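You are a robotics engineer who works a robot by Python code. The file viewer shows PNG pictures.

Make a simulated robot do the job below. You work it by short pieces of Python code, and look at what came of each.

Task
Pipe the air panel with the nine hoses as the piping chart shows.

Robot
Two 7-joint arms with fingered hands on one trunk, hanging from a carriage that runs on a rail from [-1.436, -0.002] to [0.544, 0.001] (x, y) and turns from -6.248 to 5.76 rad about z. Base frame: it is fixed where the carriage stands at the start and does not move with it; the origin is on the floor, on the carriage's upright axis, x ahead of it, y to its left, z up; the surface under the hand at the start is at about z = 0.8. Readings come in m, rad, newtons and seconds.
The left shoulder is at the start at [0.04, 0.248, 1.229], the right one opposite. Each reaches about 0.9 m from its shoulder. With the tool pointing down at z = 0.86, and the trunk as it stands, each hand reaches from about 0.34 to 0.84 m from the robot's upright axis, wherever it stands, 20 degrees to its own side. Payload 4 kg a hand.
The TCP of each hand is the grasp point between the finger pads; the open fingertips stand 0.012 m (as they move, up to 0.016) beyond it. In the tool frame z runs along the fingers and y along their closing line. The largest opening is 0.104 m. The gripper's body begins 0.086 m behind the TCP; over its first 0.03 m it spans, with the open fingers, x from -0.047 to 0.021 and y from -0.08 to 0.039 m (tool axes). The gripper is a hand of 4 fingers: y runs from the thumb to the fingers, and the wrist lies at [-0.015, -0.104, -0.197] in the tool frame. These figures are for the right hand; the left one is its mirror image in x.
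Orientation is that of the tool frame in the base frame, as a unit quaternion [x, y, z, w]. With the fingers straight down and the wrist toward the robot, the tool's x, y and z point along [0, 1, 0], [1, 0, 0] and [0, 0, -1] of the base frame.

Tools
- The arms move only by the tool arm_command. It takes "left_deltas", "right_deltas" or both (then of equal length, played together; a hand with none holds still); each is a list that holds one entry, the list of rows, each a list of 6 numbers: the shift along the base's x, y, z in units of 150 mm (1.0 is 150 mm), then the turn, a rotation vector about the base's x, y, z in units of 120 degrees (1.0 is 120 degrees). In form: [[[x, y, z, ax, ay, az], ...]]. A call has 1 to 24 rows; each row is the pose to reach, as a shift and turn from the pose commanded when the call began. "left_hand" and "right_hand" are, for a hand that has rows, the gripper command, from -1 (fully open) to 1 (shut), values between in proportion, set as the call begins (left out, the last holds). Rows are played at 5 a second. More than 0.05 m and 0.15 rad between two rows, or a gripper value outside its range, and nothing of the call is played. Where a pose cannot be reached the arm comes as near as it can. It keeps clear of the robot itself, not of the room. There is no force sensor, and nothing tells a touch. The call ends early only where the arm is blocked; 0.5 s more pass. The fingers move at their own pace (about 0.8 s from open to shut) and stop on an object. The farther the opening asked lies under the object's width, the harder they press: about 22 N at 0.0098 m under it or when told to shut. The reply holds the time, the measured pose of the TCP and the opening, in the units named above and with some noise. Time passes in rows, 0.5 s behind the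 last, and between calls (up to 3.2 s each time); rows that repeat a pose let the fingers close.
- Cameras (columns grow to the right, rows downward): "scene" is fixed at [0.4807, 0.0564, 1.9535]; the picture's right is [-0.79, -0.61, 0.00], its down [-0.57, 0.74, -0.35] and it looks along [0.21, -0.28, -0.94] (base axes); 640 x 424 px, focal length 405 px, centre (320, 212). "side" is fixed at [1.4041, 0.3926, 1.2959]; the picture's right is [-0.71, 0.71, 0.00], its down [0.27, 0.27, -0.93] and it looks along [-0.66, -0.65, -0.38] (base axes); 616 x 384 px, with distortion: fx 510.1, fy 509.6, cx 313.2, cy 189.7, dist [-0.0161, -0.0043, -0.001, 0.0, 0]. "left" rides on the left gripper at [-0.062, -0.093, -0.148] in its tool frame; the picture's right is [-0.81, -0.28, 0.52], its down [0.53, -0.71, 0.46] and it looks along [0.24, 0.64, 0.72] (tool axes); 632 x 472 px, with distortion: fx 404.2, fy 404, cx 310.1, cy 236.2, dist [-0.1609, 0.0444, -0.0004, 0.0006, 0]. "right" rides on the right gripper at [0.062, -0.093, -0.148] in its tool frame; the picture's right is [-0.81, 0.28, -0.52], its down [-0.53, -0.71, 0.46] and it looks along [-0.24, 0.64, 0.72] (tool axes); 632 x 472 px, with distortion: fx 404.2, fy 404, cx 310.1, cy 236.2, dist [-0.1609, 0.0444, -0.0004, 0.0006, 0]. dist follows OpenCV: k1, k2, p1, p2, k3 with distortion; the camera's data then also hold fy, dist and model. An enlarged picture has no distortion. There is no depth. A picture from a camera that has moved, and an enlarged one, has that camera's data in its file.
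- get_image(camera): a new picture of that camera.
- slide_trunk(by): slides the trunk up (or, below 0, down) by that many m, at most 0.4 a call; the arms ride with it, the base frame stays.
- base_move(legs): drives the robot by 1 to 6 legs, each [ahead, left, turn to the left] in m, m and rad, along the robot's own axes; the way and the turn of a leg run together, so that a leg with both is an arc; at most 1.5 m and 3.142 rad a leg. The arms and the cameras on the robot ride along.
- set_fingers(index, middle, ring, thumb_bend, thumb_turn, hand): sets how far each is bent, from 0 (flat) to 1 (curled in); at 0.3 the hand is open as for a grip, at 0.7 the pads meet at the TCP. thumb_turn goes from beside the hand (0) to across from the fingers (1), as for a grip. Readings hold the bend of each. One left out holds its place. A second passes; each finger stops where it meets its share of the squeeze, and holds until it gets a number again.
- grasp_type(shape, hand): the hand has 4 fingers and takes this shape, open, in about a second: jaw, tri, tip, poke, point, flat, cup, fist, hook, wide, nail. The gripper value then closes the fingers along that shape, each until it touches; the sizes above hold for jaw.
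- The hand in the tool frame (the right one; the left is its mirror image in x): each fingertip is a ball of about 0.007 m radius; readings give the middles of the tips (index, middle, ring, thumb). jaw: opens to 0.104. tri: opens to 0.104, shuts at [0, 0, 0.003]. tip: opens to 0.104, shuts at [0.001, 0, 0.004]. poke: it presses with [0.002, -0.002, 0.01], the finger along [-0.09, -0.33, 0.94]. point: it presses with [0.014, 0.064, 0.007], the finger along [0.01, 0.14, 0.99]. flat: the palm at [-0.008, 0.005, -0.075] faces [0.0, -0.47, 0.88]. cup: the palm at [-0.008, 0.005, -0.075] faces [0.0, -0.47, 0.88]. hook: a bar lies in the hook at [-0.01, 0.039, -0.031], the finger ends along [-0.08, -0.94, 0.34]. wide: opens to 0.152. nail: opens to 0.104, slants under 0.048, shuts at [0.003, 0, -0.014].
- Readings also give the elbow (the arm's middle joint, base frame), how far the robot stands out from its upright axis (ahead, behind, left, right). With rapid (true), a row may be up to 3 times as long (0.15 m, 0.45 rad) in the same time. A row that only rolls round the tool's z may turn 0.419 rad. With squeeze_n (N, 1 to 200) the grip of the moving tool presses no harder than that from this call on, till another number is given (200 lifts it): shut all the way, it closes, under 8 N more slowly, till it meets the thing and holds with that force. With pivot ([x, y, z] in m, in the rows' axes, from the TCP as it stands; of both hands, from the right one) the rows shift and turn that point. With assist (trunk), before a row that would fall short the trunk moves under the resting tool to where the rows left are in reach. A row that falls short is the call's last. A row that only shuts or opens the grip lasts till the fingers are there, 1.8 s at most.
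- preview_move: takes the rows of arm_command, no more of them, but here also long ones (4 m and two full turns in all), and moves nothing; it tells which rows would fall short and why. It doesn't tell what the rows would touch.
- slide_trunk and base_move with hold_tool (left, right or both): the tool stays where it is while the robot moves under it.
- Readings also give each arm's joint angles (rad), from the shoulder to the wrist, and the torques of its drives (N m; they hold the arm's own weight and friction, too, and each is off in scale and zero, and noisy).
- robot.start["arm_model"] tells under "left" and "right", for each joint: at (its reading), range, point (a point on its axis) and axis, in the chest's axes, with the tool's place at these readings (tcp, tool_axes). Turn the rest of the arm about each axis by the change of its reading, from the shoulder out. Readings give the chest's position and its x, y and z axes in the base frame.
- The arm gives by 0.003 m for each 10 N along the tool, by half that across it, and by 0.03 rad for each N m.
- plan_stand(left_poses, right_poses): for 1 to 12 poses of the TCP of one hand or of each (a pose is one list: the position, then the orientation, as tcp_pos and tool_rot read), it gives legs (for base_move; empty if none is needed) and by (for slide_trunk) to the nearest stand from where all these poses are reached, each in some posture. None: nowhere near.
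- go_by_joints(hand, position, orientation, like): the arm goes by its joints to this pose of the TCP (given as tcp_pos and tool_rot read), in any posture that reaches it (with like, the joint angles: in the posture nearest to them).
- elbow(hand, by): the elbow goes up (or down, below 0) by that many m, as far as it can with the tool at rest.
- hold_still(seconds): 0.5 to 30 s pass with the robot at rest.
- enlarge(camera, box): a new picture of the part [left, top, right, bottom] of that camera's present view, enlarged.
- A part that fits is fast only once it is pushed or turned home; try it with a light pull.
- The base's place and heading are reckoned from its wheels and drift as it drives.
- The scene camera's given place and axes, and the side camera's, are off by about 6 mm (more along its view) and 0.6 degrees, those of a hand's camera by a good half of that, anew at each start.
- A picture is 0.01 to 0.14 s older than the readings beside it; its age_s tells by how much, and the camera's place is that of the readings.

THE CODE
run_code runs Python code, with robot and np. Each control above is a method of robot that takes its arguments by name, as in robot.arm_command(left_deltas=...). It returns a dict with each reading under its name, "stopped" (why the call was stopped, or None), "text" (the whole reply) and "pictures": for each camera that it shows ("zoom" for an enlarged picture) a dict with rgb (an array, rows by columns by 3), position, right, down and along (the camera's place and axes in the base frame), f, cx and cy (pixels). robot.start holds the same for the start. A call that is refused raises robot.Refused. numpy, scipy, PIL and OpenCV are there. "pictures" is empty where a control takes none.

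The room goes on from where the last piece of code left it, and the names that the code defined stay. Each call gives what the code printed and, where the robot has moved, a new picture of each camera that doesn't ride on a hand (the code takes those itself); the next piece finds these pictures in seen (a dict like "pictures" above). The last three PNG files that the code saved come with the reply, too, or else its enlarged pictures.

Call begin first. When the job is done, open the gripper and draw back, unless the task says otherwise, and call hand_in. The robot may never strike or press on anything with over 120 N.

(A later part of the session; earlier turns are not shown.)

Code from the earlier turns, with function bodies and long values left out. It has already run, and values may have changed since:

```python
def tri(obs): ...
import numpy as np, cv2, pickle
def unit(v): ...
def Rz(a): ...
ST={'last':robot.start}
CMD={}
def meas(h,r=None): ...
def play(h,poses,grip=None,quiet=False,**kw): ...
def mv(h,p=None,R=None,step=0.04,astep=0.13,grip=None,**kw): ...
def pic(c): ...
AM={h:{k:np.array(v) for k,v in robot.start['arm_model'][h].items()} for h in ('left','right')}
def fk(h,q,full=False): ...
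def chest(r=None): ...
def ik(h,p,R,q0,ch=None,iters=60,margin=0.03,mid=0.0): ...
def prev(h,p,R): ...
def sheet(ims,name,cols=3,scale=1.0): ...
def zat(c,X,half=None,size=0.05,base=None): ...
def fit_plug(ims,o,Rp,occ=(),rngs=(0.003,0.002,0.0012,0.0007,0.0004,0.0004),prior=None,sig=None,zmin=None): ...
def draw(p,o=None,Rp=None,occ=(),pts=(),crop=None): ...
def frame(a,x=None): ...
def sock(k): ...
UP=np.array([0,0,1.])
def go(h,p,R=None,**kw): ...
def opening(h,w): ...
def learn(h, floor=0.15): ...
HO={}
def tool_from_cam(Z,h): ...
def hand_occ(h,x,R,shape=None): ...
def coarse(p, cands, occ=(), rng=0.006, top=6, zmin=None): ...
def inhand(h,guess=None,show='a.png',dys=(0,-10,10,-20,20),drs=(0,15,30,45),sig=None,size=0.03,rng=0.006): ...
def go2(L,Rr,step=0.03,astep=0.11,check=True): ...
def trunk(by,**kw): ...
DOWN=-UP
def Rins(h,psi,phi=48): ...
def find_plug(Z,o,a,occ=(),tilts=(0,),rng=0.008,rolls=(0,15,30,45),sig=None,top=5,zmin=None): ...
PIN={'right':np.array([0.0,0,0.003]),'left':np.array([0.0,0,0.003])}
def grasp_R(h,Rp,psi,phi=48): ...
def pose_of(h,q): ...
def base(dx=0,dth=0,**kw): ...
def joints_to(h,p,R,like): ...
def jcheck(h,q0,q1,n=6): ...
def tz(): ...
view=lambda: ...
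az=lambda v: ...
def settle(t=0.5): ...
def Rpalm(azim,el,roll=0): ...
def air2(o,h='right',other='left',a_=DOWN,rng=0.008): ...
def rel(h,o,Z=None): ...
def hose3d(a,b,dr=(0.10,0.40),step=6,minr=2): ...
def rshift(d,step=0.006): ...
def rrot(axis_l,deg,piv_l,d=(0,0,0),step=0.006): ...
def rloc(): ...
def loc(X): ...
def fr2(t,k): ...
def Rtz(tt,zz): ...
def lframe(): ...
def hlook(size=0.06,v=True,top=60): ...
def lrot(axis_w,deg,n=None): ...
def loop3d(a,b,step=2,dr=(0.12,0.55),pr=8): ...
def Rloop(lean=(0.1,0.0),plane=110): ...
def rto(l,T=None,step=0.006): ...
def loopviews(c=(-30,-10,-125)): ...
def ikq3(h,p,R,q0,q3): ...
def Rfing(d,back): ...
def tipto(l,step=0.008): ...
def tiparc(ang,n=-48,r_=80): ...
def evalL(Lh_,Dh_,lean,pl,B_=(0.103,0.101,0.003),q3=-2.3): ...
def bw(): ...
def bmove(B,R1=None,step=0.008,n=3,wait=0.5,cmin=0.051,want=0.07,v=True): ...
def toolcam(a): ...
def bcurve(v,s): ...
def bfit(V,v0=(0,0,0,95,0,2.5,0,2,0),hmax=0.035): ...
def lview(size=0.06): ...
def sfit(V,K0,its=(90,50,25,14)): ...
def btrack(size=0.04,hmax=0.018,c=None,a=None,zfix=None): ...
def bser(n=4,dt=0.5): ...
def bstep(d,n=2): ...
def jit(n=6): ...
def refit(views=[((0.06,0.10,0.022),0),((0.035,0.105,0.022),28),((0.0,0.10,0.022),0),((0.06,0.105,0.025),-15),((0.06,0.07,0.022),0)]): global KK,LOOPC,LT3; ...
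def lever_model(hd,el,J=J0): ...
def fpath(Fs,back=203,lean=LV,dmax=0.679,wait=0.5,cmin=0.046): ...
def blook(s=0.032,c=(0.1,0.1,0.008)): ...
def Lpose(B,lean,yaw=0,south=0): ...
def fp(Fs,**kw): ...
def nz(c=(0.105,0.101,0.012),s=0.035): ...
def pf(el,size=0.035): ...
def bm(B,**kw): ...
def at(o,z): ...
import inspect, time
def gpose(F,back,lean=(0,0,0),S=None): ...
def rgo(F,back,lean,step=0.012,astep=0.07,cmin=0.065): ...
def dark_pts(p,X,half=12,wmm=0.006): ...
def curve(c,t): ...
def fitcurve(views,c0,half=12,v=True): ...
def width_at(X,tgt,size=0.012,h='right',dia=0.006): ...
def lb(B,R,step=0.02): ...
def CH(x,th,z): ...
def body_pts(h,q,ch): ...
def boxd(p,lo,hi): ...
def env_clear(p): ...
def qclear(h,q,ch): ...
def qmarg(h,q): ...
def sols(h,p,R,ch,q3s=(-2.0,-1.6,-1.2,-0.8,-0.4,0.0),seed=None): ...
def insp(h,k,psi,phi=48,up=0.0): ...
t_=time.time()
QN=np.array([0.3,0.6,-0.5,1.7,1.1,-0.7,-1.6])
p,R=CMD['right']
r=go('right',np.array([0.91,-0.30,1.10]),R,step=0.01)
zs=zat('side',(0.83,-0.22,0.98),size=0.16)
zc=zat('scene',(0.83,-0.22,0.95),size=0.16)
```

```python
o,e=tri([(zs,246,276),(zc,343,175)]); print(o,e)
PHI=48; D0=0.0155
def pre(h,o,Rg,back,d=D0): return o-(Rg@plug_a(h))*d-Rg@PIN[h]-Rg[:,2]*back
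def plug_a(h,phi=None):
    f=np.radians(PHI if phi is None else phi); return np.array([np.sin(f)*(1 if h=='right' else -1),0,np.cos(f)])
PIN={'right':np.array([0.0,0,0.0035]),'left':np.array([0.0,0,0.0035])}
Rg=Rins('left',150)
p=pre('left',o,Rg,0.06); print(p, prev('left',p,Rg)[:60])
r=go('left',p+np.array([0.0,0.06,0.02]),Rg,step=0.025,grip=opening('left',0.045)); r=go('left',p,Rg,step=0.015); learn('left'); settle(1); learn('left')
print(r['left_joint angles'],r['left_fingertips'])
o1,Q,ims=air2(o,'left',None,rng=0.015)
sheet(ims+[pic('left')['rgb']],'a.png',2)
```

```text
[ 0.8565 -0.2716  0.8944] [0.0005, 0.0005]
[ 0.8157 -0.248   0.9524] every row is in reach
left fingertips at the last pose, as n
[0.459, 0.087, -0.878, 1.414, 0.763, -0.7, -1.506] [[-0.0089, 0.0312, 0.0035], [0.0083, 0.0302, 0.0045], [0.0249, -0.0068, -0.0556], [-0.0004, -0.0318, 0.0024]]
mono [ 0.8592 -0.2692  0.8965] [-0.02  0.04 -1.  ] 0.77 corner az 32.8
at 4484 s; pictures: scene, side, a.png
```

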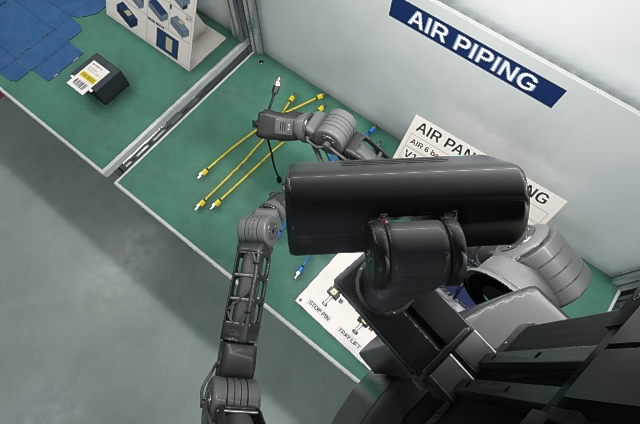

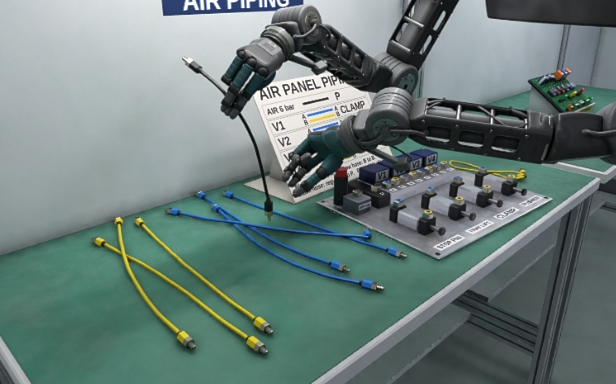

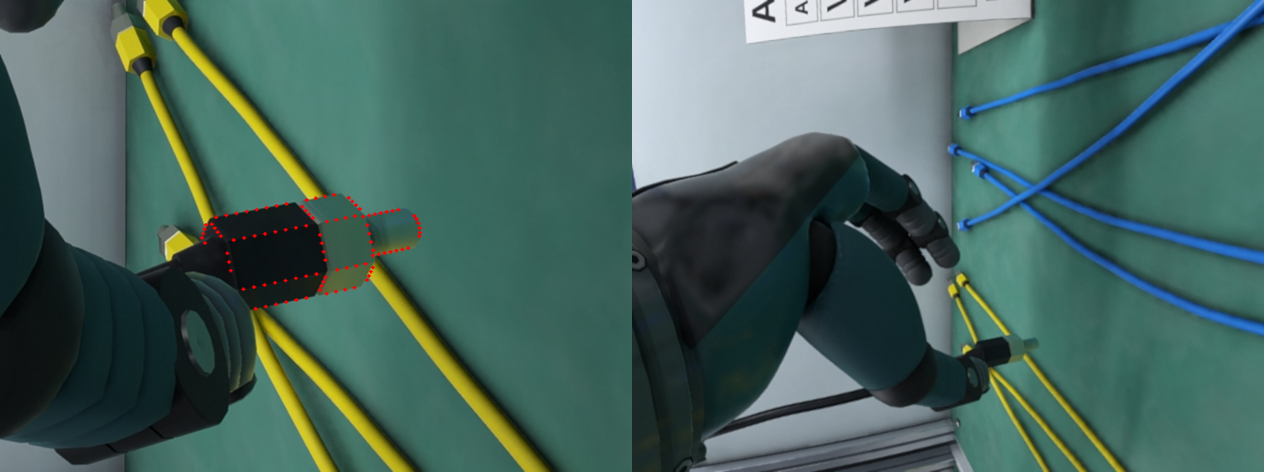

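```python
def set_HO(h,o,Q):
    x,R=CMD[h]; HO[h]=(R.T@(o-x),R.T@Q)
def approach(h,o,Q,psi,w=0.036):
    Rg=grasp_R(h,Q,psi,PHI); print('psi',round(az(-Rg[:,2])%360))
    mv(h,pre(h,o,Rg,0.03),Rg,step=0.012,astep=0.08); mv(h,pre(h,o,Rg,0.008),step=0.008,grip=opening(h,w)); settle(0.6); learn(h); set_HO(h,o,Q)
    im=inhand(h,None,None,dys=(0,),drs=(0,),rng=0.005,sig=[0.004]*3+[0.15]*3)
    ot,Rt=HO[h]; d=ot-Rt[:,2]*D0-PIN[h]; mv(h,CMD[h][0]+CMD[h][1]@d,step=0.005); settle(0.6); HO[h]=(ot-d,Rt)
    im2=inhand(h,None,None,dys=(0,),drs=(0,),rng=0.003,sig=[0.004]*3+[0.15]*3)
    return [im,im2]
ims=approach('left',o1,Q,150)
x,R=meas('left'); ft=x+np.array(ST['last']['left_fingertips'])@R.T
zs=zat('side',x,size=0.035); zr=zat('right',x,size=0.05)
sheet(ims+[draw(zs,pts=list(ft)),draw(zr,pts=list(ft))],'a.png',2); print(ST['last']['left_fingertips'])
```

```text
psi 154
left pinch pt [-0.   0.1 10.5] phi 47.8 skew -0.1 roll(30=flat) 30 score 0.71
left pinch pt [0.7 0.6 2.5] phi 48.5 skew -0.7 roll(30=flat) 30 score 0.71
[[-0.0093, 0.0261, 0.0036], [0.009, 0.0264, 0.0039], [0.0249, -0.0068, -0.0556], [0.0007, -0.0271, 0.0024]]
at 4488 s; pictures: scene, side, a.png
```

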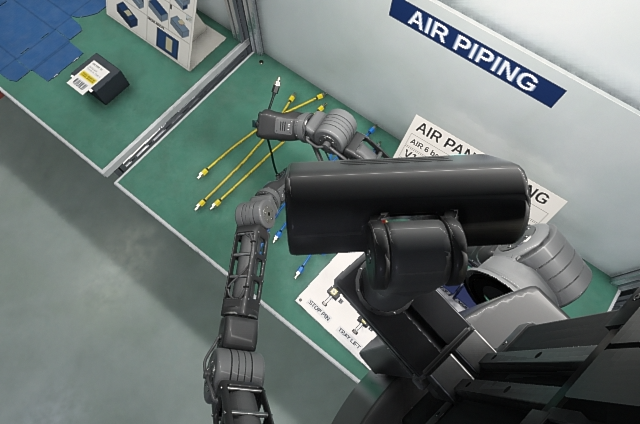

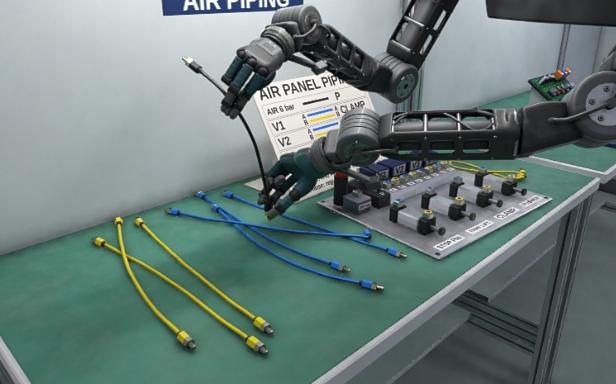

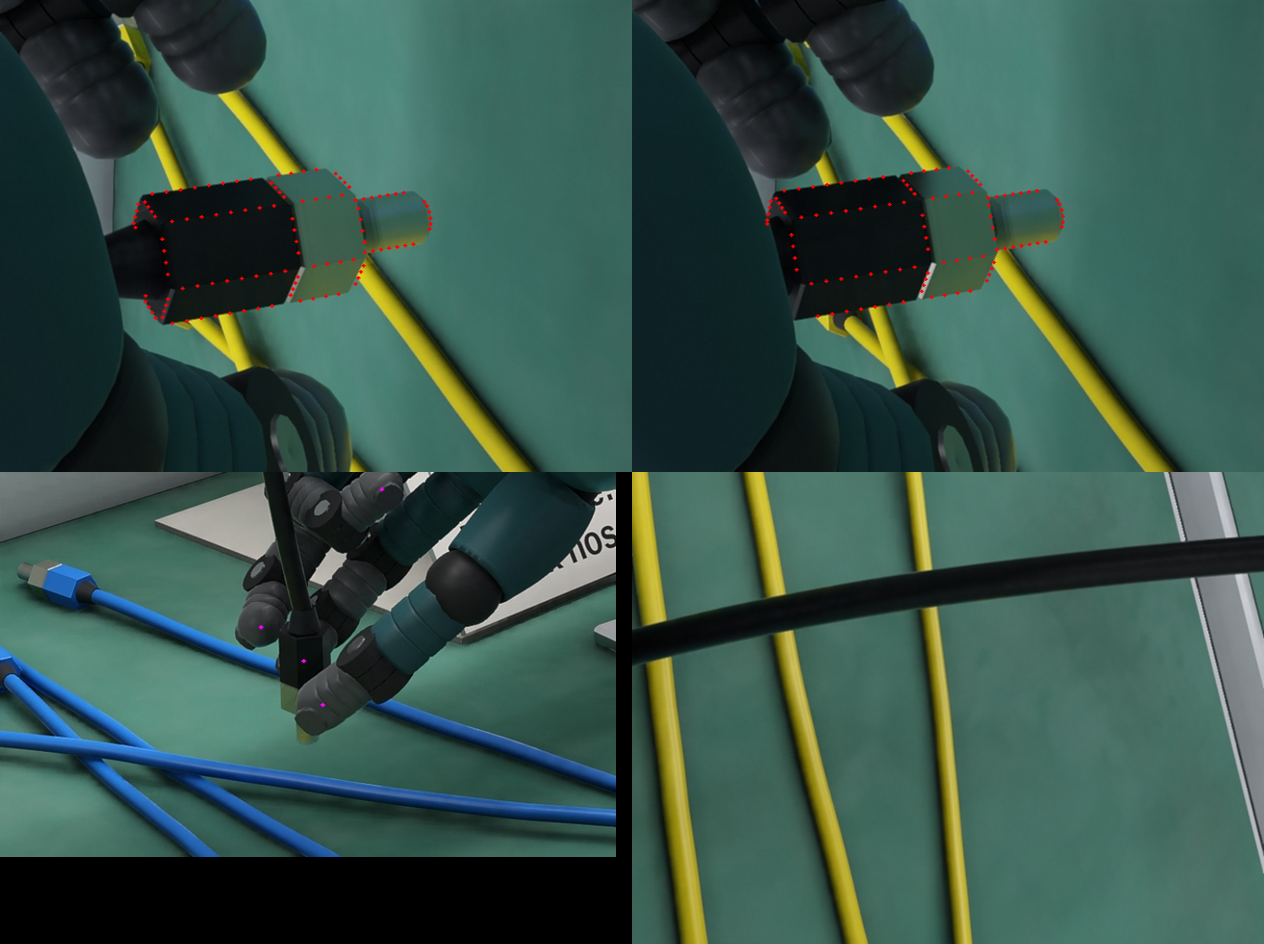

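```python
def close_on(h,sq=10,v=True):
    for w in (0.022,0.016): r=play(h,[CMD[h]]*3,grip=opening(h,w))
    r=play(h,[CMD[h]]*5,grip=1.0,squeeze_n=5)
    if v: print(r[h+'_opening'],r[h+'_fingertips'])
    r=play(h,[CMD[h]]*3,grip=1.0,squeeze_n=sq); settle(0.5)
    print('opening',r[h+'_opening'],r[h+'_fingertips'])
close_on('left',12)
ims=[inhand('left',None,None,dys=(0,-8,8),drs=(0,),rng=0.003,sig=[0.004]*3+[0.15]*3)]
for i in range(3):
    settle(20); ims.append(inhand('left',None,None,dys=(0,),drs=(0,),rng=0.002,sig=[0.004]*3+[0.15]*3)); print(ST['last']['left_fingertips'])
sheet(ims,'a.png',2)
```

```text
0.0143 [[-0.0089, 0.0135, 0.0041], [0.0097, 0.0112, 0.0027], [0.0256, -0.0047, -0.0645], [0.0, -0.0118, 0.0022]]
opening 0.0096 [[-0.0082, 0.0114, 0.0041], [0.0088, 0.0105, 0.0033], [0.0247, -0.004, -0.0663], [0.0013, -0.0099, 0.0024]]
left pinch pt [0.3 2.6 2.2] phi 60.2 skew -3.5 roll(30=flat) 32 score 0.27
left pinch pt [0.3 2.3 1.8] phi 59.0 skew -4.7 roll(30=flat) 36 score 0.26
[[-0.0082, 0.0114, 0.0041], [0.0086, 0.0113, 0.0027], [0.0247, -0.004, -0.0663], [0.0013, -0.0099, 0.0024]]
left pinch pt [-0.1  2.1  0.6] phi 58.5 skew -5.3 roll(30=flat) 36 score 0.26
[[-0.0079, 0.013, 0.0048], [0.0086, 0.0113, 0.0027], [0.0247, -0.004, -0.0663], [0.0009, -0.0087, 0.0015]]
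left pinch pt [-0.3  1.9  0.5] phi 57.5 skew -4.6 roll(30=flat) 37 score 0.24
[[-0.0079, 0.013, 0.0048], [0.0086, 0.0113, 0.0027], [0.0247, -0.004, -0.0663], [0.0001, -0.01, 0.002]]
at 4554 s; pictures: scene, side, a.png
```

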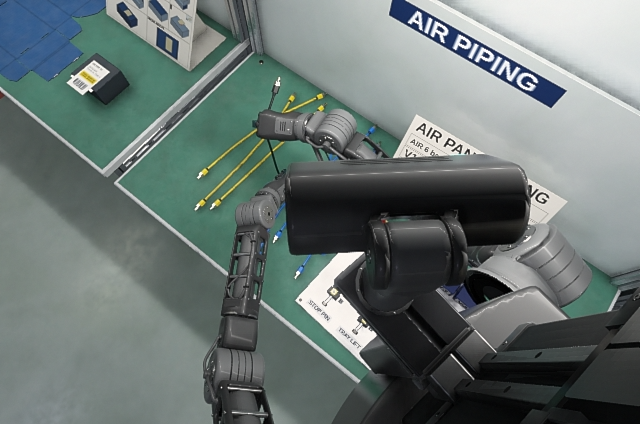

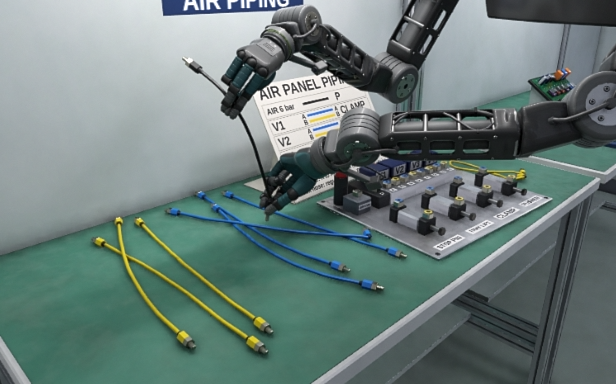

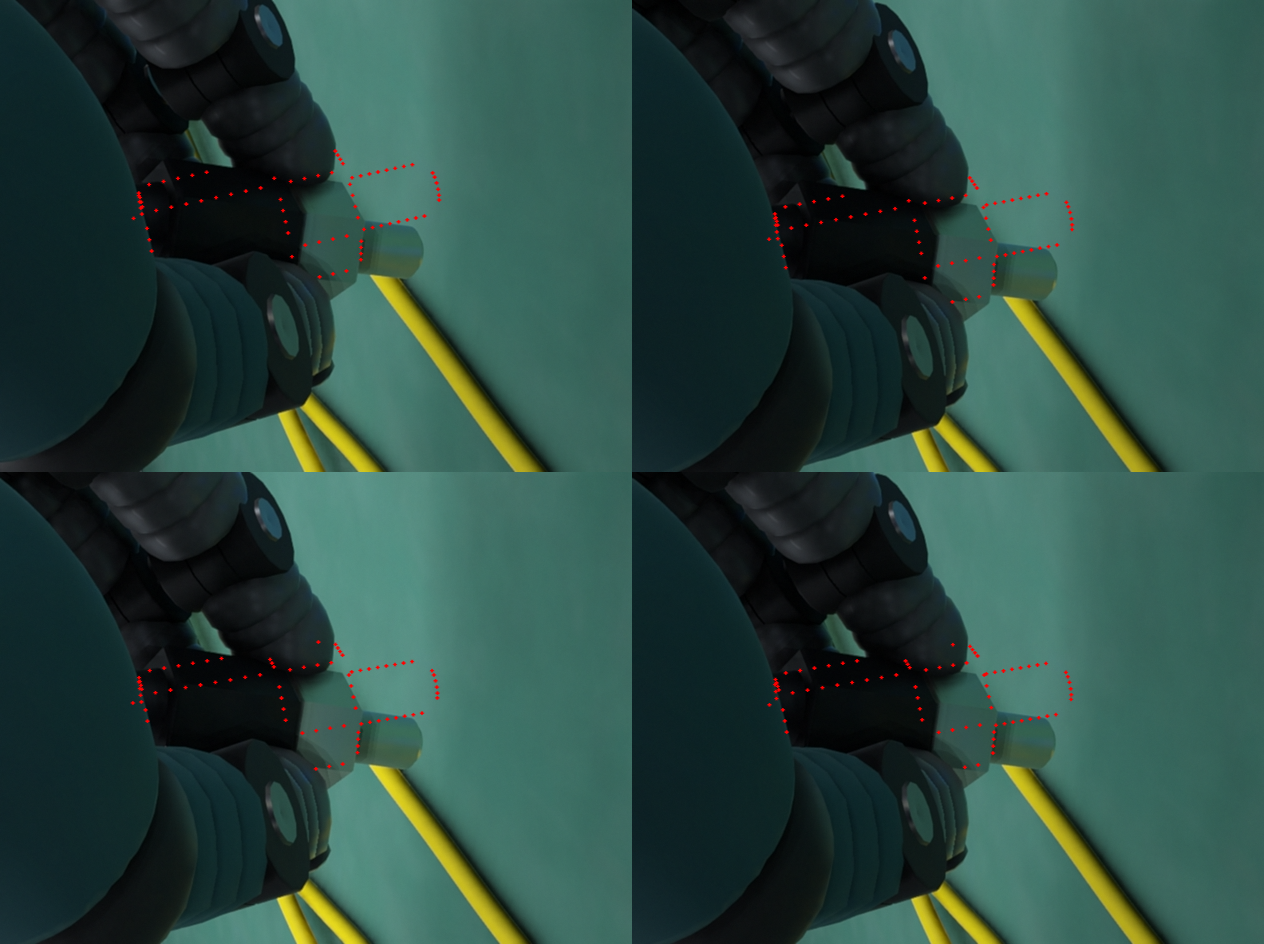

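```python
def inhand2(h,phis=(20,30,40,50,60),skews=(-10,0,10),rolls=(0,20,40),pin=None,rng=0.005,Z=None,sig=None,top=6,d0=None):
    x,R=CMD[h]; pin=PIN[h] if pin is None else pin; s=1 if h=='right' else -1; d0=D0 if d0 is None else d0
    if Z is None: Z=zat(h,x+R@(pin+plug_a(h,40)*0.01),size=0.03)
    x,R=tool_from_cam(Z,h); occ=hand_occ(h,x,R); C=[]
    for ph in phis:
        for sk in skews:
            a=plug_a(h,ph)*np.cos(np.radians(sk))+np.array([0,np.sin(np.radians(sk)),0])
            for dr in rolls:
                Q=frame(a,np.array([0,1.,0]))@Rz(30+dr); C.append((x+R@(pin+a*d0),R@Q))
    F=[fit_plug([Z],o,Q,occ,rngs=(0.002,0.0015,0.001,0.0007,0.0004,0.0004),sig=sig or [0.004]*3+[0.25]*3) for s_,o,Q in coarse(Z,C,occ,rng,top)]
    best=max(F,key=lambda r:r[2]); ot,Rt=R.T@(best[0]-x),R.T@best[1]; HO[h]=(ot,Rt); ST['Z'+h]=Z; hrep(h,best[2])
    return np.clip(draw(Z,best[0],best[1],occ)*1.3,0,255)
def hrep(h,sc=0):
    ot,Rt=HO[h]; at=Rt[:,2]; s=1 if h=='right' else -1; yy=Rt.T@np.array([0,1,0.])
    print(h,'pinch pt',np.round((ot-at*D0)*1000,1),'tip',np.round((ot+at*0.012)*1000,1),'phi',round(np.degrees(np.arctan2(s*at[0],at[2])),1),'skew',round(np.degrees(np.arcsin(at[1])),1),'roll(30=flat)',round(np.degrees(np.arctan2(yy[1],yy[0]))%60),'score',round(sc,2))
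t_=time.time(); im=inhand2('left'); print(time.time()-t_)
x,R=meas('left'); ot,Rt=HO['left']; zs=zat('side',x,size=0.035)
sheet([im,draw(zs,x+R@ot,R@Rt)],'a.png',2)
```

```text
left pinch pt [-0.3  3.2  2.3] tip [-15.8  -1.4  24.5] phi 34.9 skew -9.7 roll(30=flat) 17 score 0.64
2.2485361099243164
at 4554 s; pictures: a.png
```

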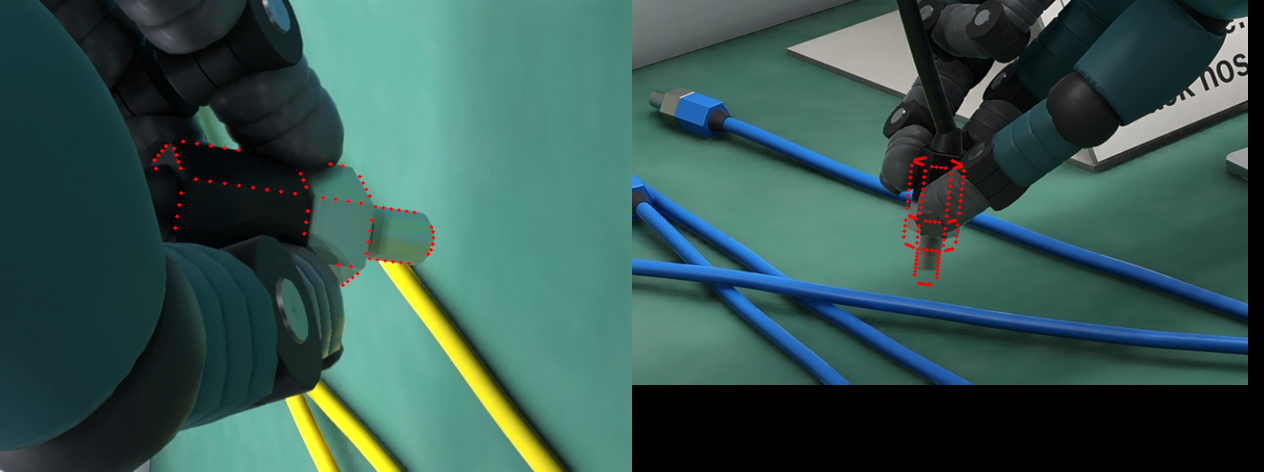

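```python
pl,Rl=CMD['left']; pr,Rr=CMD['right']
r=go2((pl+UP*0.18,Rl),(pr+UP*0.18+np.array([0.01,-0.01,-0.005]),Rr),step=0.02); print(r and (r['left_joint angles'],r['right_joint angles']))
ims=[]
if r and not r['bad']:
    for w in (0.012,0.04):
        r=play('right',[CMD['right']]*5,grip=opening('right',w)); ims.append(zat('side',pl+UP*0.25,size=0.2)['rgb'])
    settle(2)
    ims.append(zat('side',pl+UP*0.2,size=0.2)['rgb']); ims.append(inhand2('left',phis=(28,35,42),skews=(-10,),rolls=(0,15,30,45)))
    sheet(ims,'a.png',2)
```

```text
([0.717, 0.028, -0.841, 1.477, 0.737, -0.977, -1.25], [0.628, 0.264, -0.162, 1.904, -2.592, 1.293, 2.438])
left pinch pt [-1.3  2.1  1.8] tip [-16.4  -2.2  24.4] phi 33.6 skew -9.1 roll(30=flat) 14 score 0.68
at 4562 s; pictures: scene, side, a.png
```

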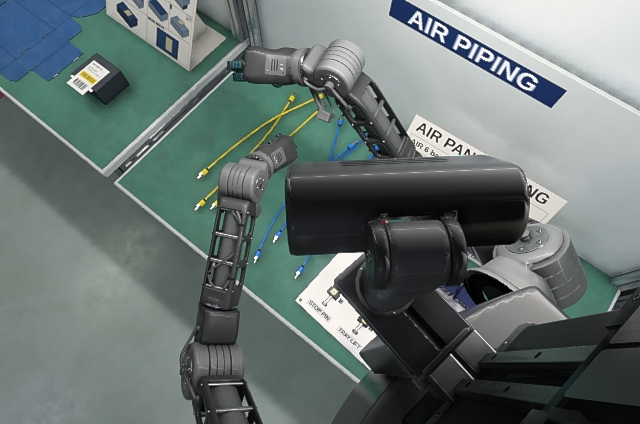

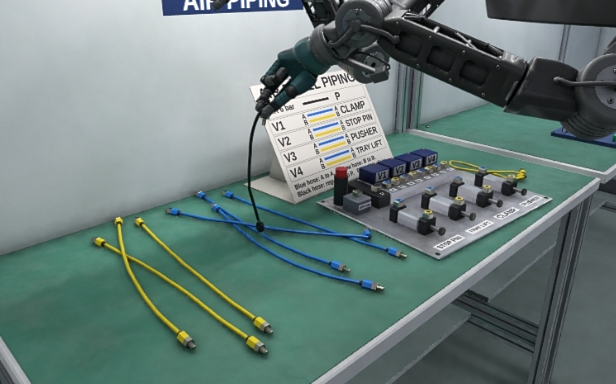

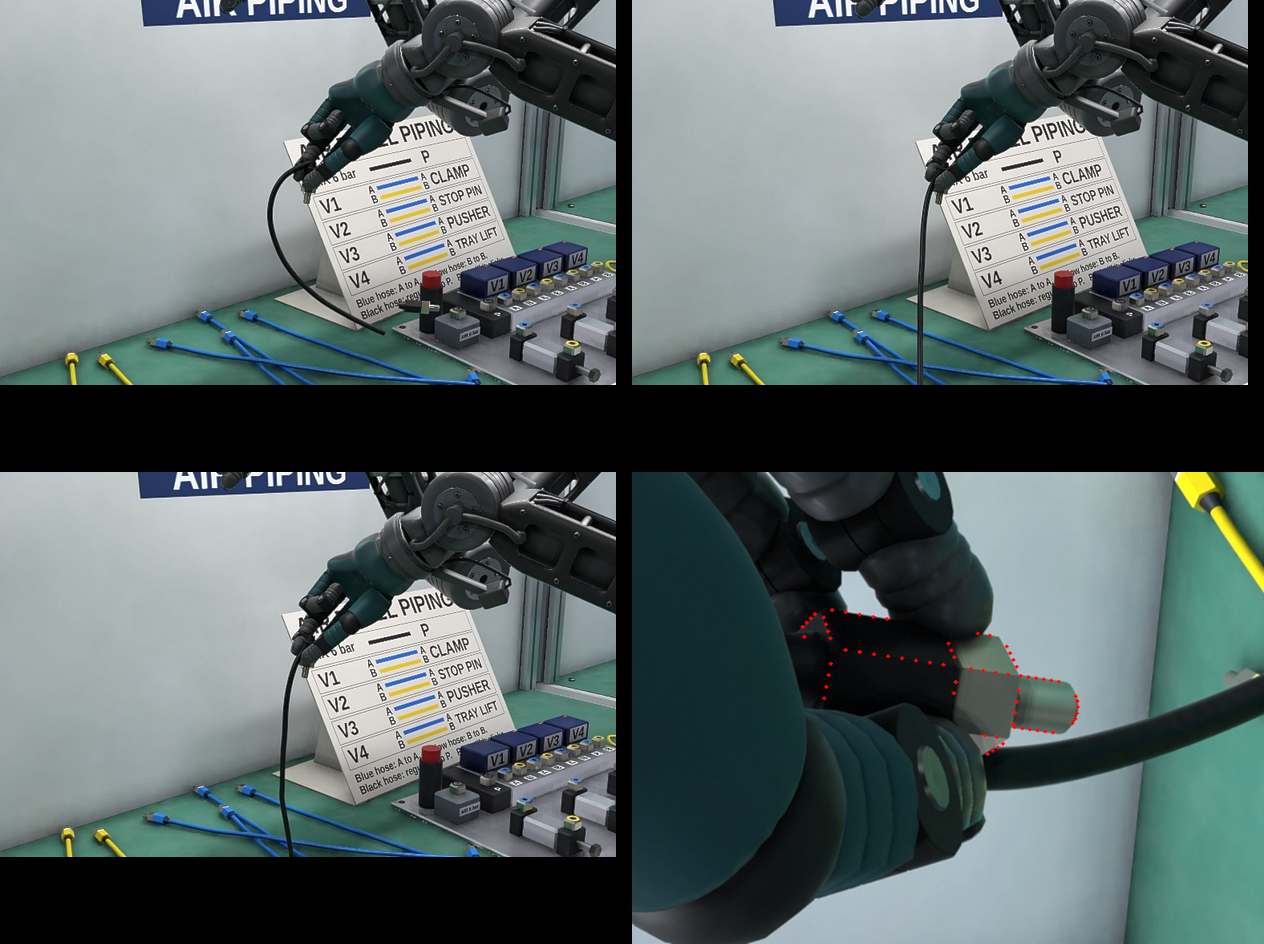

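```python
pl,Rl=CMD['left']; r=go('left',np.array([0.90,-0.09,1.16]),Rl,step=0.012); print(r['left_joint angles'])
QR=np.array([0.55,0.3,-0.4,1.85,1.0,-0.95,-1.5]); p,R=pose_of('right',QR); print(np.round(p,3),np.round(R,2))
jcheck('right',ST['last']['right_joint angles'],QR,6)
q0=np.array(ST['last']['right_joint angles']); print([round(qclear('right',q0+(QR-q0)*t,chest()),3) for t in np.linspace(0,1,6)])
```

```text
[0.738, 0.496, -0.707, 1.799, 1.131, -1.073, -1.323]
[ 0.925 -0.157  1.232] [[-0.45  0.01  0.9 ]
 [ 0.15  0.99  0.07]
 [-0.88  0.17 -0.44]]
[ 0.92 -0.31  1.27] elb [ 0.49 -0.37  1.14] wr [ 0.74 -0.34  1.4 ]
[ 0.92 -0.19  1.38] elb [ 0.49 -0.37  1.14] wr [ 0.74 -0.33  1.38]
[ 0.9  -0.2   1.48] elb [ 0.48 -0.37  1.14] wr [ 0.75 -0.32  1.37]
[ 0.94 -0.27  1.47] elb [ 0.48 -0.37  1.13] wr [ 0.75 -0.3   1.35]
[ 0.98 -0.26  1.34] elb [ 0.48 -0.37  1.13] wr [ 0.75 -0.29  1.33]
[ 0.93 -0.16  1.23] elb [ 0.47 -0.37  1.13] wr [ 0.75 -0.28  1.31]
[np.float64(0.167), np.float64(0.165), np.float64(0.164), np.float64(0.162), np.float64(0.16), np.float64(0.159)]
at 4570 s; pictures: scene, side
```

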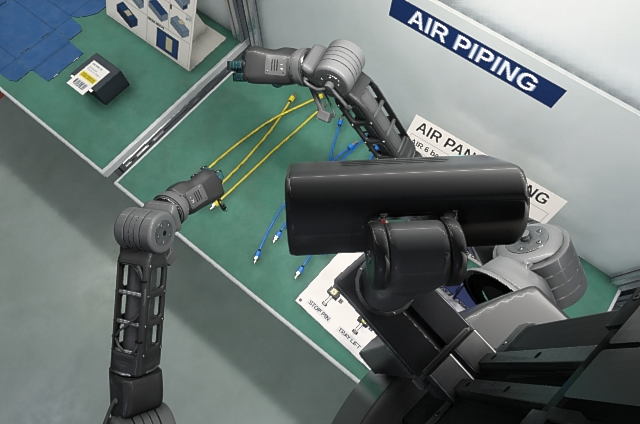

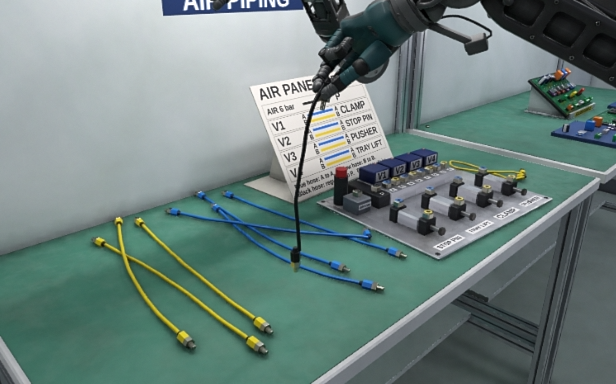

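```python
pt=np.array([0.93,-0.31,1.22]); Rt_=Rins('right',170,60)
q,e=ik('right',pt,Rt_,QR); print(np.round(q,2),e); jcheck('right',ST['last']['right_joint angles'],q,6); print([round(qclear('right',q0+(q-q0)*t,chest()),3) for t in np.linspace(0,1,6)])
try:
    r=joints_to('right',pt,Rt_,q); print(r['right_joint angles'],r['stopped'])
except robot.Refused as ex: print(ex)
zs=zat('side',(0.9,-0.11,0.93),size=0.08); zc=zat('right',(0.9,-0.11,0.93),size=0.1)
sheet([zs['rgb'],zc['rgb']],'a.png',2)
```

```text
[ 0.57  0.5  -0.27  1.8   1.04 -1.06 -1.54] 3.5306010691405e-05
[ 0.92 -0.31  1.27] elb [ 0.49 -0.37  1.14] wr [ 0.74 -0.34  1.4 ]
[ 0.92 -0.22  1.38] elb [ 0.49 -0.38  1.14] wr [ 0.74 -0.35  1.38]
[ 0.91 -0.26  1.49] elb [ 0.48 -0.4   1.14] wr [ 0.74 -0.36  1.37]
[ 0.94 -0.37  1.47] elb [ 0.47 -0.41  1.15] wr [ 0.75 -0.37  1.36]
[ 0.97 -0.39  1.34] elb [ 0.46 -0.42  1.15] wr [ 0.75 -0.37  1.34]
[ 0.93 -0.31  1.22] elb [ 0.45 -0.43  1.15] wr [ 0.75 -0.38  1.33]
[np.float64(0.167), np.float64(0.156), np.float64(0.147), np.float64(0.137), np.float64(0.127), np.float64(0.118)]
[0.761, 0.812, -0.649, 1.794, 1.218, -0.756, -1.365] None
at 4579 s; pictures: scene, side, a.png
```

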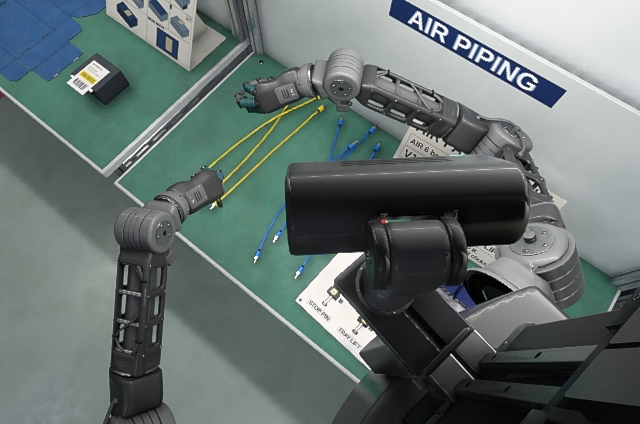

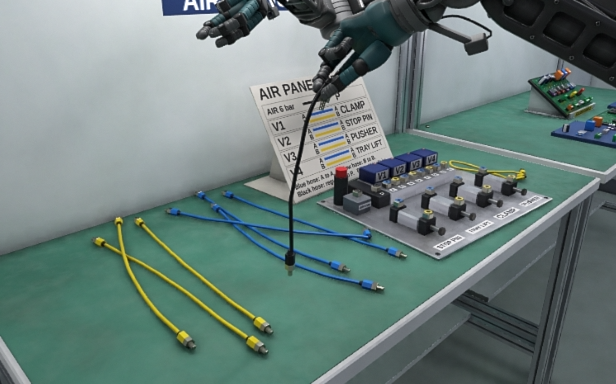

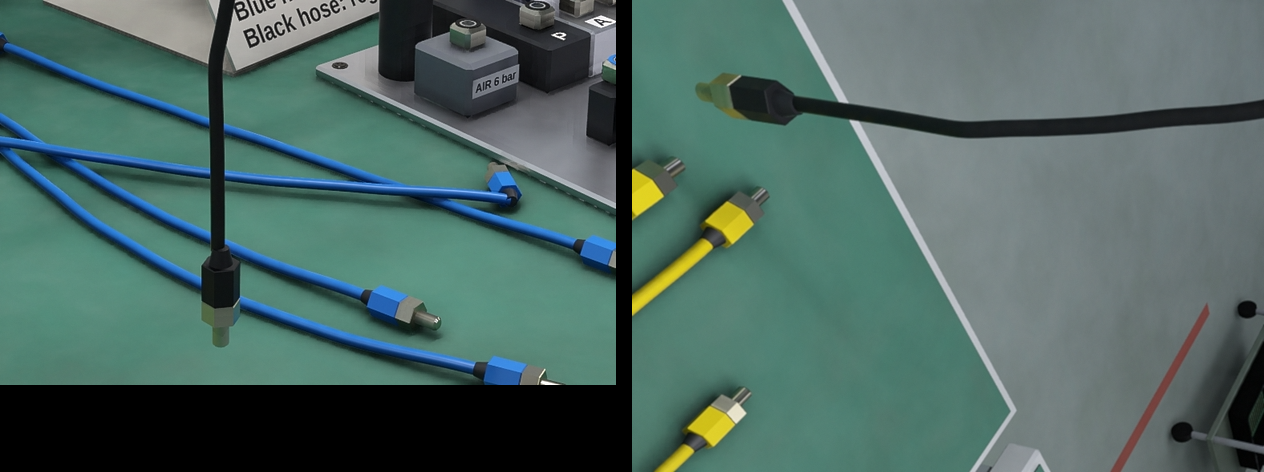

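```python
o,e=tri([(zs,221,326),(zc,83,95)]); print(o,e)
PHI=42
Rg=Rins('right',185,PHI); p=pre('right',o,Rg,0.06)
q,e_=ik('right',p,Rg,ST['last']['right_joint angles']); print(np.round(q,2),qclear('right',q,chest()))
r=go('right',p+np.array([-0.02,-0.10,0.06]),Rg,step=0.025,grip=opening('right',0.05)); r=go('right',p,Rg,step=0.015); learn('right'); settle(8); learn('right')
print(r['right_joint angles'],r['right_elbow'])
def find_air(h,o,rng=0.02,dts=(0,),size=0.045,a_=DOWN):
    Z=zat(h,o-a_*0.01,size=size); x,R=tool_from_cam(Z,h); occ=hand_occ(h,x,R); u=unit(o-Z['position']); best=None
    for dt in dts:
        r_=find_plug(Z,o+u*dt,a_,occ,tilts=(0,),rng=rng,top=3)
        if best is None or r_[2]>best[2]: best=r_
    o1,Q,s=best[:3]; print('air',np.round(o1,4),'moved',np.round((o1-o)*1000,1),np.round(Q[:,2],2),'score',round(s,2),'corner az',round(az(Q[:,0])%60))
    return o1,Q,s,draw(Z,o1,Q,occ)
ims=[]
for i in range(3):
    o,Q,s,im=find_air('right',o); ims.append(im); settle(0.6)
sheet(ims+[pic('right')['rgb']],'a.png',2)
```

```text
[ 0.9483 -0.1152  0.8843] [0.0021, 0.0021]
[ 0.66  0.4  -0.97  1.37  1.27 -0.69 -1.65] 0.15082320051084167
[0.646, 0.384, -0.941, 1.361, 1.246, -0.707, -1.655] [0.4813, -0.3882, 1.1449]
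air [ 0.9503 -0.0864  0.8869] moved [ 2.  28.8  2.6] [-0.02  0.08 -1.  ] score 0.76 corner az 21
air [ 0.9491 -0.0987  0.8871] moved [ -1.2 -12.3   0.2] [ 0.04  0.07 -1.  ] score 0.74 corner az 24
air [ 0.9492 -0.0954  0.8872] moved [0.2 3.3 0. ] [ 0.04  0.09 -1.  ] score 0.74 corner az 23
at 4599 s; pictures: scene, side, a.png
```

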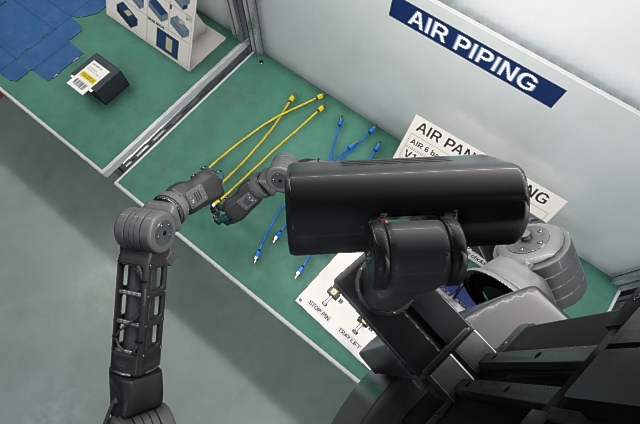

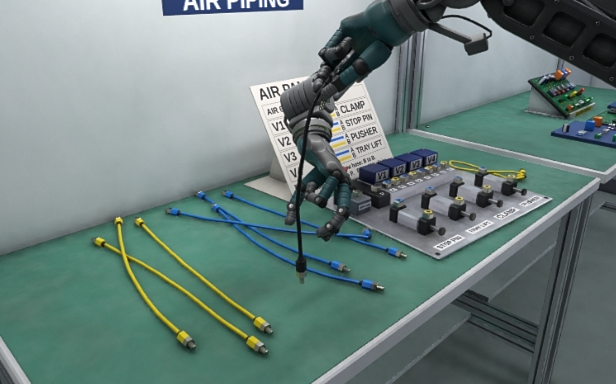

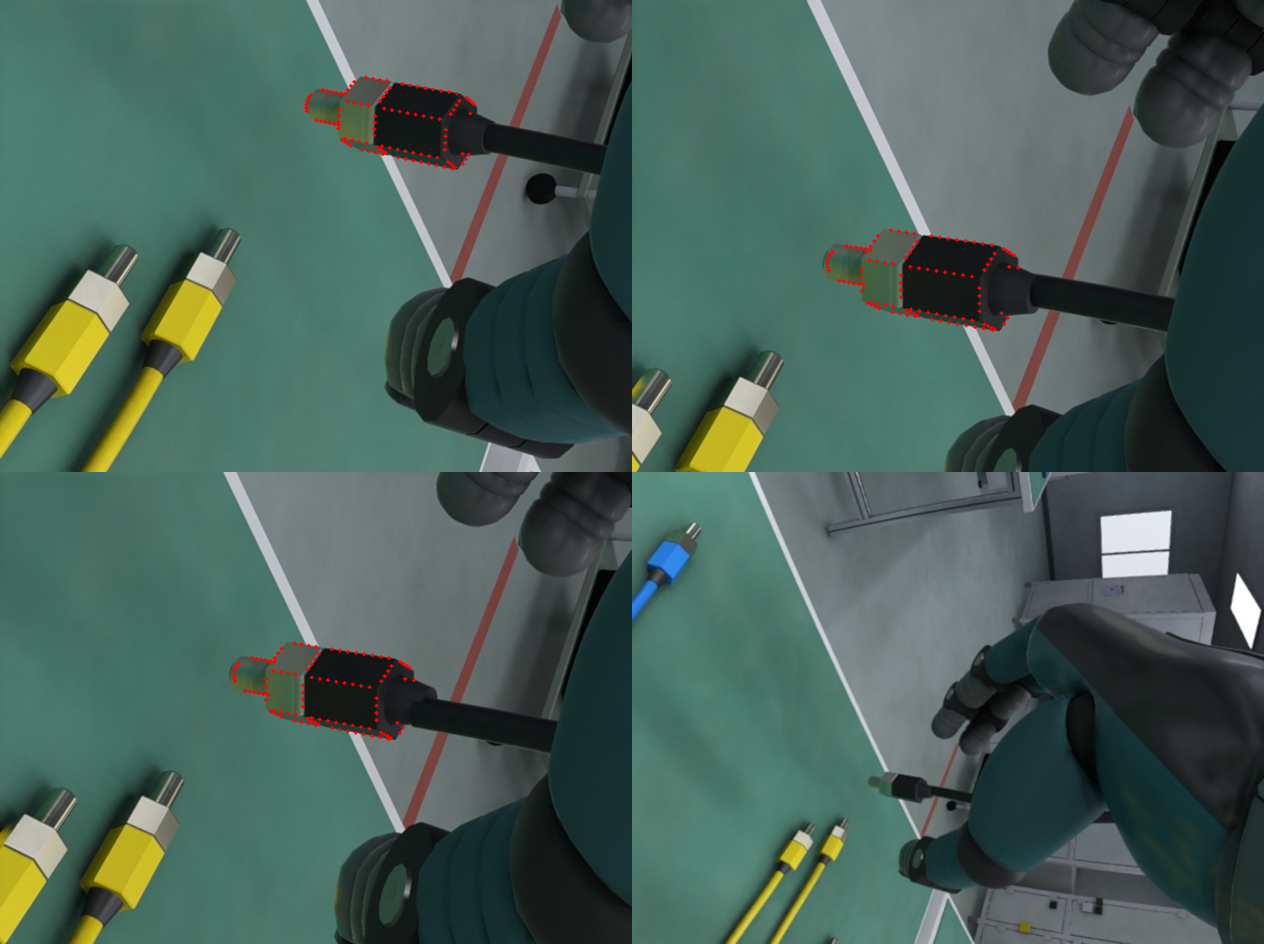

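```python
def wait_still(h,o,tol=0.0015,n=6,dt=6):
    for i in range(n):
        os_=[]
        for k in range(3):
            o,Q,s,im=find_air(h,o,rng=0.012); os_.append(o); 
            if k<2: settle(0.5 if k==0 else 0.75)
        sp=np.ptp(np.array(os_),axis=0).max(); print('spread',round(sp*1000,1))
        if sp<tol*2: break
        settle(dt)
    return np.mean(os_,axis=0),Q,im
settle(10)
o,Q,im=wait_still('right',o)
ims=approach('right',o,Q,185)
sheet(ims,'a.png',2)
```

```text
air [ 0.9494 -0.0959  0.8873] moved [ 0.2 -0.5  0.1] [ 0.04  0.09 -1.  ] score 0.75 corner az 23
air [ 0.9478 -0.108   0.8876] moved [ -1.6 -12.1   0.3] [ 0.03  0.04 -1.  ] score 0.73 corner az 25
air [ 0.9495 -0.0964  0.8873] moved [ 1.7 11.6 -0.3] [ 0.04  0.09 -1.  ] score 0.74 corner az 23
spread 12.1
air [ 0.95   -0.0823  0.8871] moved [ 0.5 14.1 -0.2] [-0.02  0.1  -0.99] score 0.78 corner az 20
air [ 0.949  -0.094   0.8874] moved [ -1.  -11.7   0.3] [ 0.04  0.1  -0.99] score 0.76 corner az 23
air [ 0.95   -0.1058  0.8879] moved [  1.  -11.8   0.5] [ 0.04  0.05 -1.  ] score 0.73 corner az 25
spread 23.5
air [ 0.9493 -0.1017  0.8876] moved [-0.7  4.1 -0.4] [ 0.04  0.07 -1.  ] score 0.74 corner az 24
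air [ 0.9497 -0.0844  0.8875] moved [ 0.4 17.3 -0.1] [ 0.04  0.14 -0.99] score 0.73 corner az 20
air [ 0.9516 -0.0966  0.9035] moved [  1.9 -12.2  16. ] [ 0.16  0.16 -0.97] score 0.25 corner az 34
spread 17.3
air [ 0.95   -0.0876  0.8872] moved [ -1.7   9.  -16.3] [-0.02  0.09 -1.  ] score 0.78 corner az 21
air [ 0.9493 -0.098   0.8875] moved [ -0.6 -10.4   0.2] [ 0.04  0.08 -1.  ] score 0.75 corner az 23
air [ 0.9502 -0.0962  0.8872] moved [ 0.9  1.8 -0.2] [-0.03  0.05 -1.  ] score 0.77 corner az 23
spread 10.4
air [ 0.9503 -0.0951  0.8874] moved [0.1 1.  0.1] [ 0.05  0.09 -0.99] score 0.75 corner az 21
air [ 0.9496 -0.0998  0.8874] moved [-0.7 -4.7  0. ] [ 0.04  0.07 -1.  ] score 0.73 corner az 22
air [ 0.9497 -0.0992  0.8874] moved [ 0.1  0.6 -0. ] [ 0.04  0.08 -1.  ] score 0.74 corner az 22
spread 4.7
air [ 0.9497 -0.0971  0.8869] moved [ 0.   2.  -0.4] [-0.02  0.04 -1.  ] score 0.77 corner az 22
air [ 0.95   -0.0969  0.8874] moved [0.3 0.2 0.4] [ 0.04  0.09 -1.  ] score 0.75 corner az 22
air [ 0.95   -0.097   0.8874] moved [-0.1 -0.1  0. ] [ 0.04  0.09 -1.  ] score 0.75 corner az 22
spread 0.5
psi 205
right pinch pt [-3.5 -2.   9.8] phi 46.4 skew -2.3 roll(30=flat) 30 score 0.72
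right pinch pt [-3.2  3.2 10.6] phi 58.2 skew -11.0 roll(30=flat) 31 score 0.2
at 4663 s; pictures: scene, side, a.png
```

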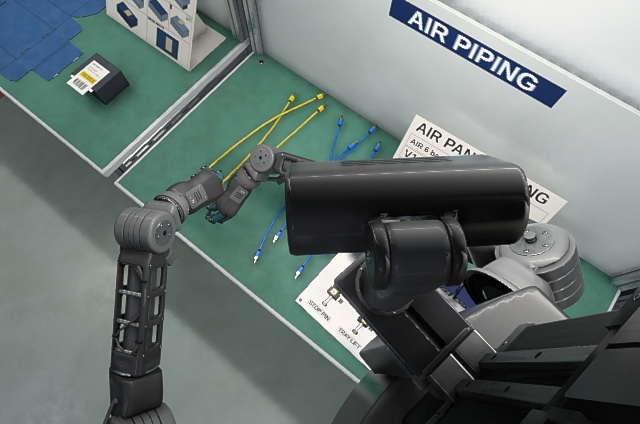

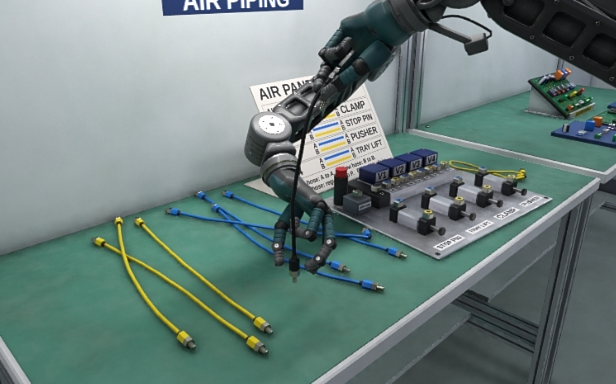

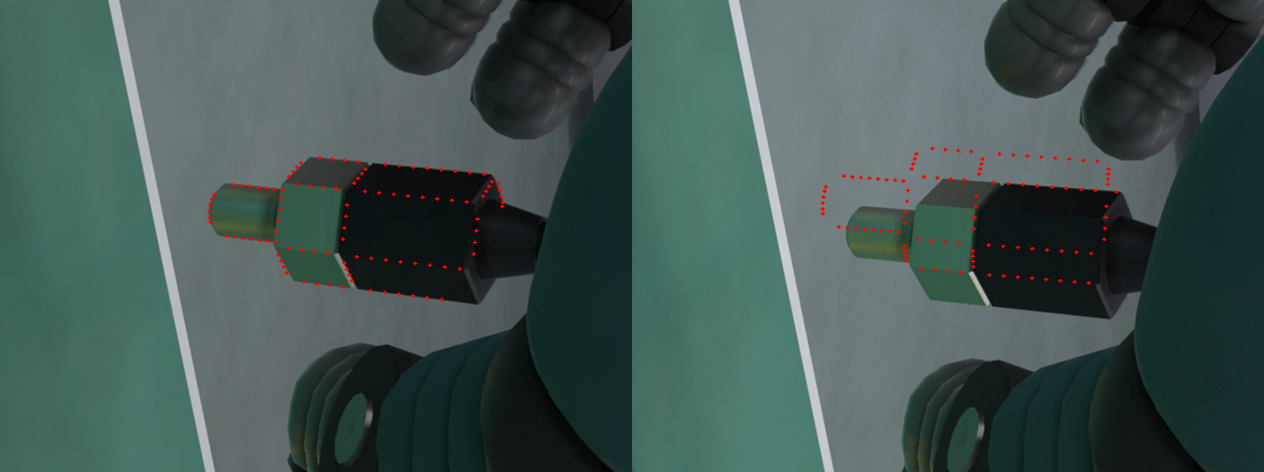

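```python
r=play('right',[CMD['right']]*4,grip=opening('right',0.019)); settle(3)
ims=[]
for i in range(4):
    ims.append(inhand2('right',phis=(44,),skews=(0,),rolls=(0,15,45),rng=0.009,top=3)); settle(0.5+0.15*i)
sheet(ims,'a.png',2)
```

```text
right pinch pt [-4.5 -2.1  7.1] tip [14.5 -3.1 26.9] phi 43.8 skew -2.1 roll(30=flat) 29 score 0.77
right pinch pt [-4.5 -2.2  6.9] tip [14.5 -3.1 26.8] phi 43.7 skew -2.0 roll(30=flat) 29 score 0.77
right pinch pt [-4.5 -2.1  7.1] tip [14.5 -3.1 26.9] phi 43.8 skew -2.1 roll(30=flat) 29 score 0.77
right pinch pt [-4.5 -2.1  6.9] tip [14.5 -3.1 26.8] phi 43.7 skew -2.0 roll(30=flat) 29 score 0.77
at 4671 s; pictures: scene, side, a.png
```

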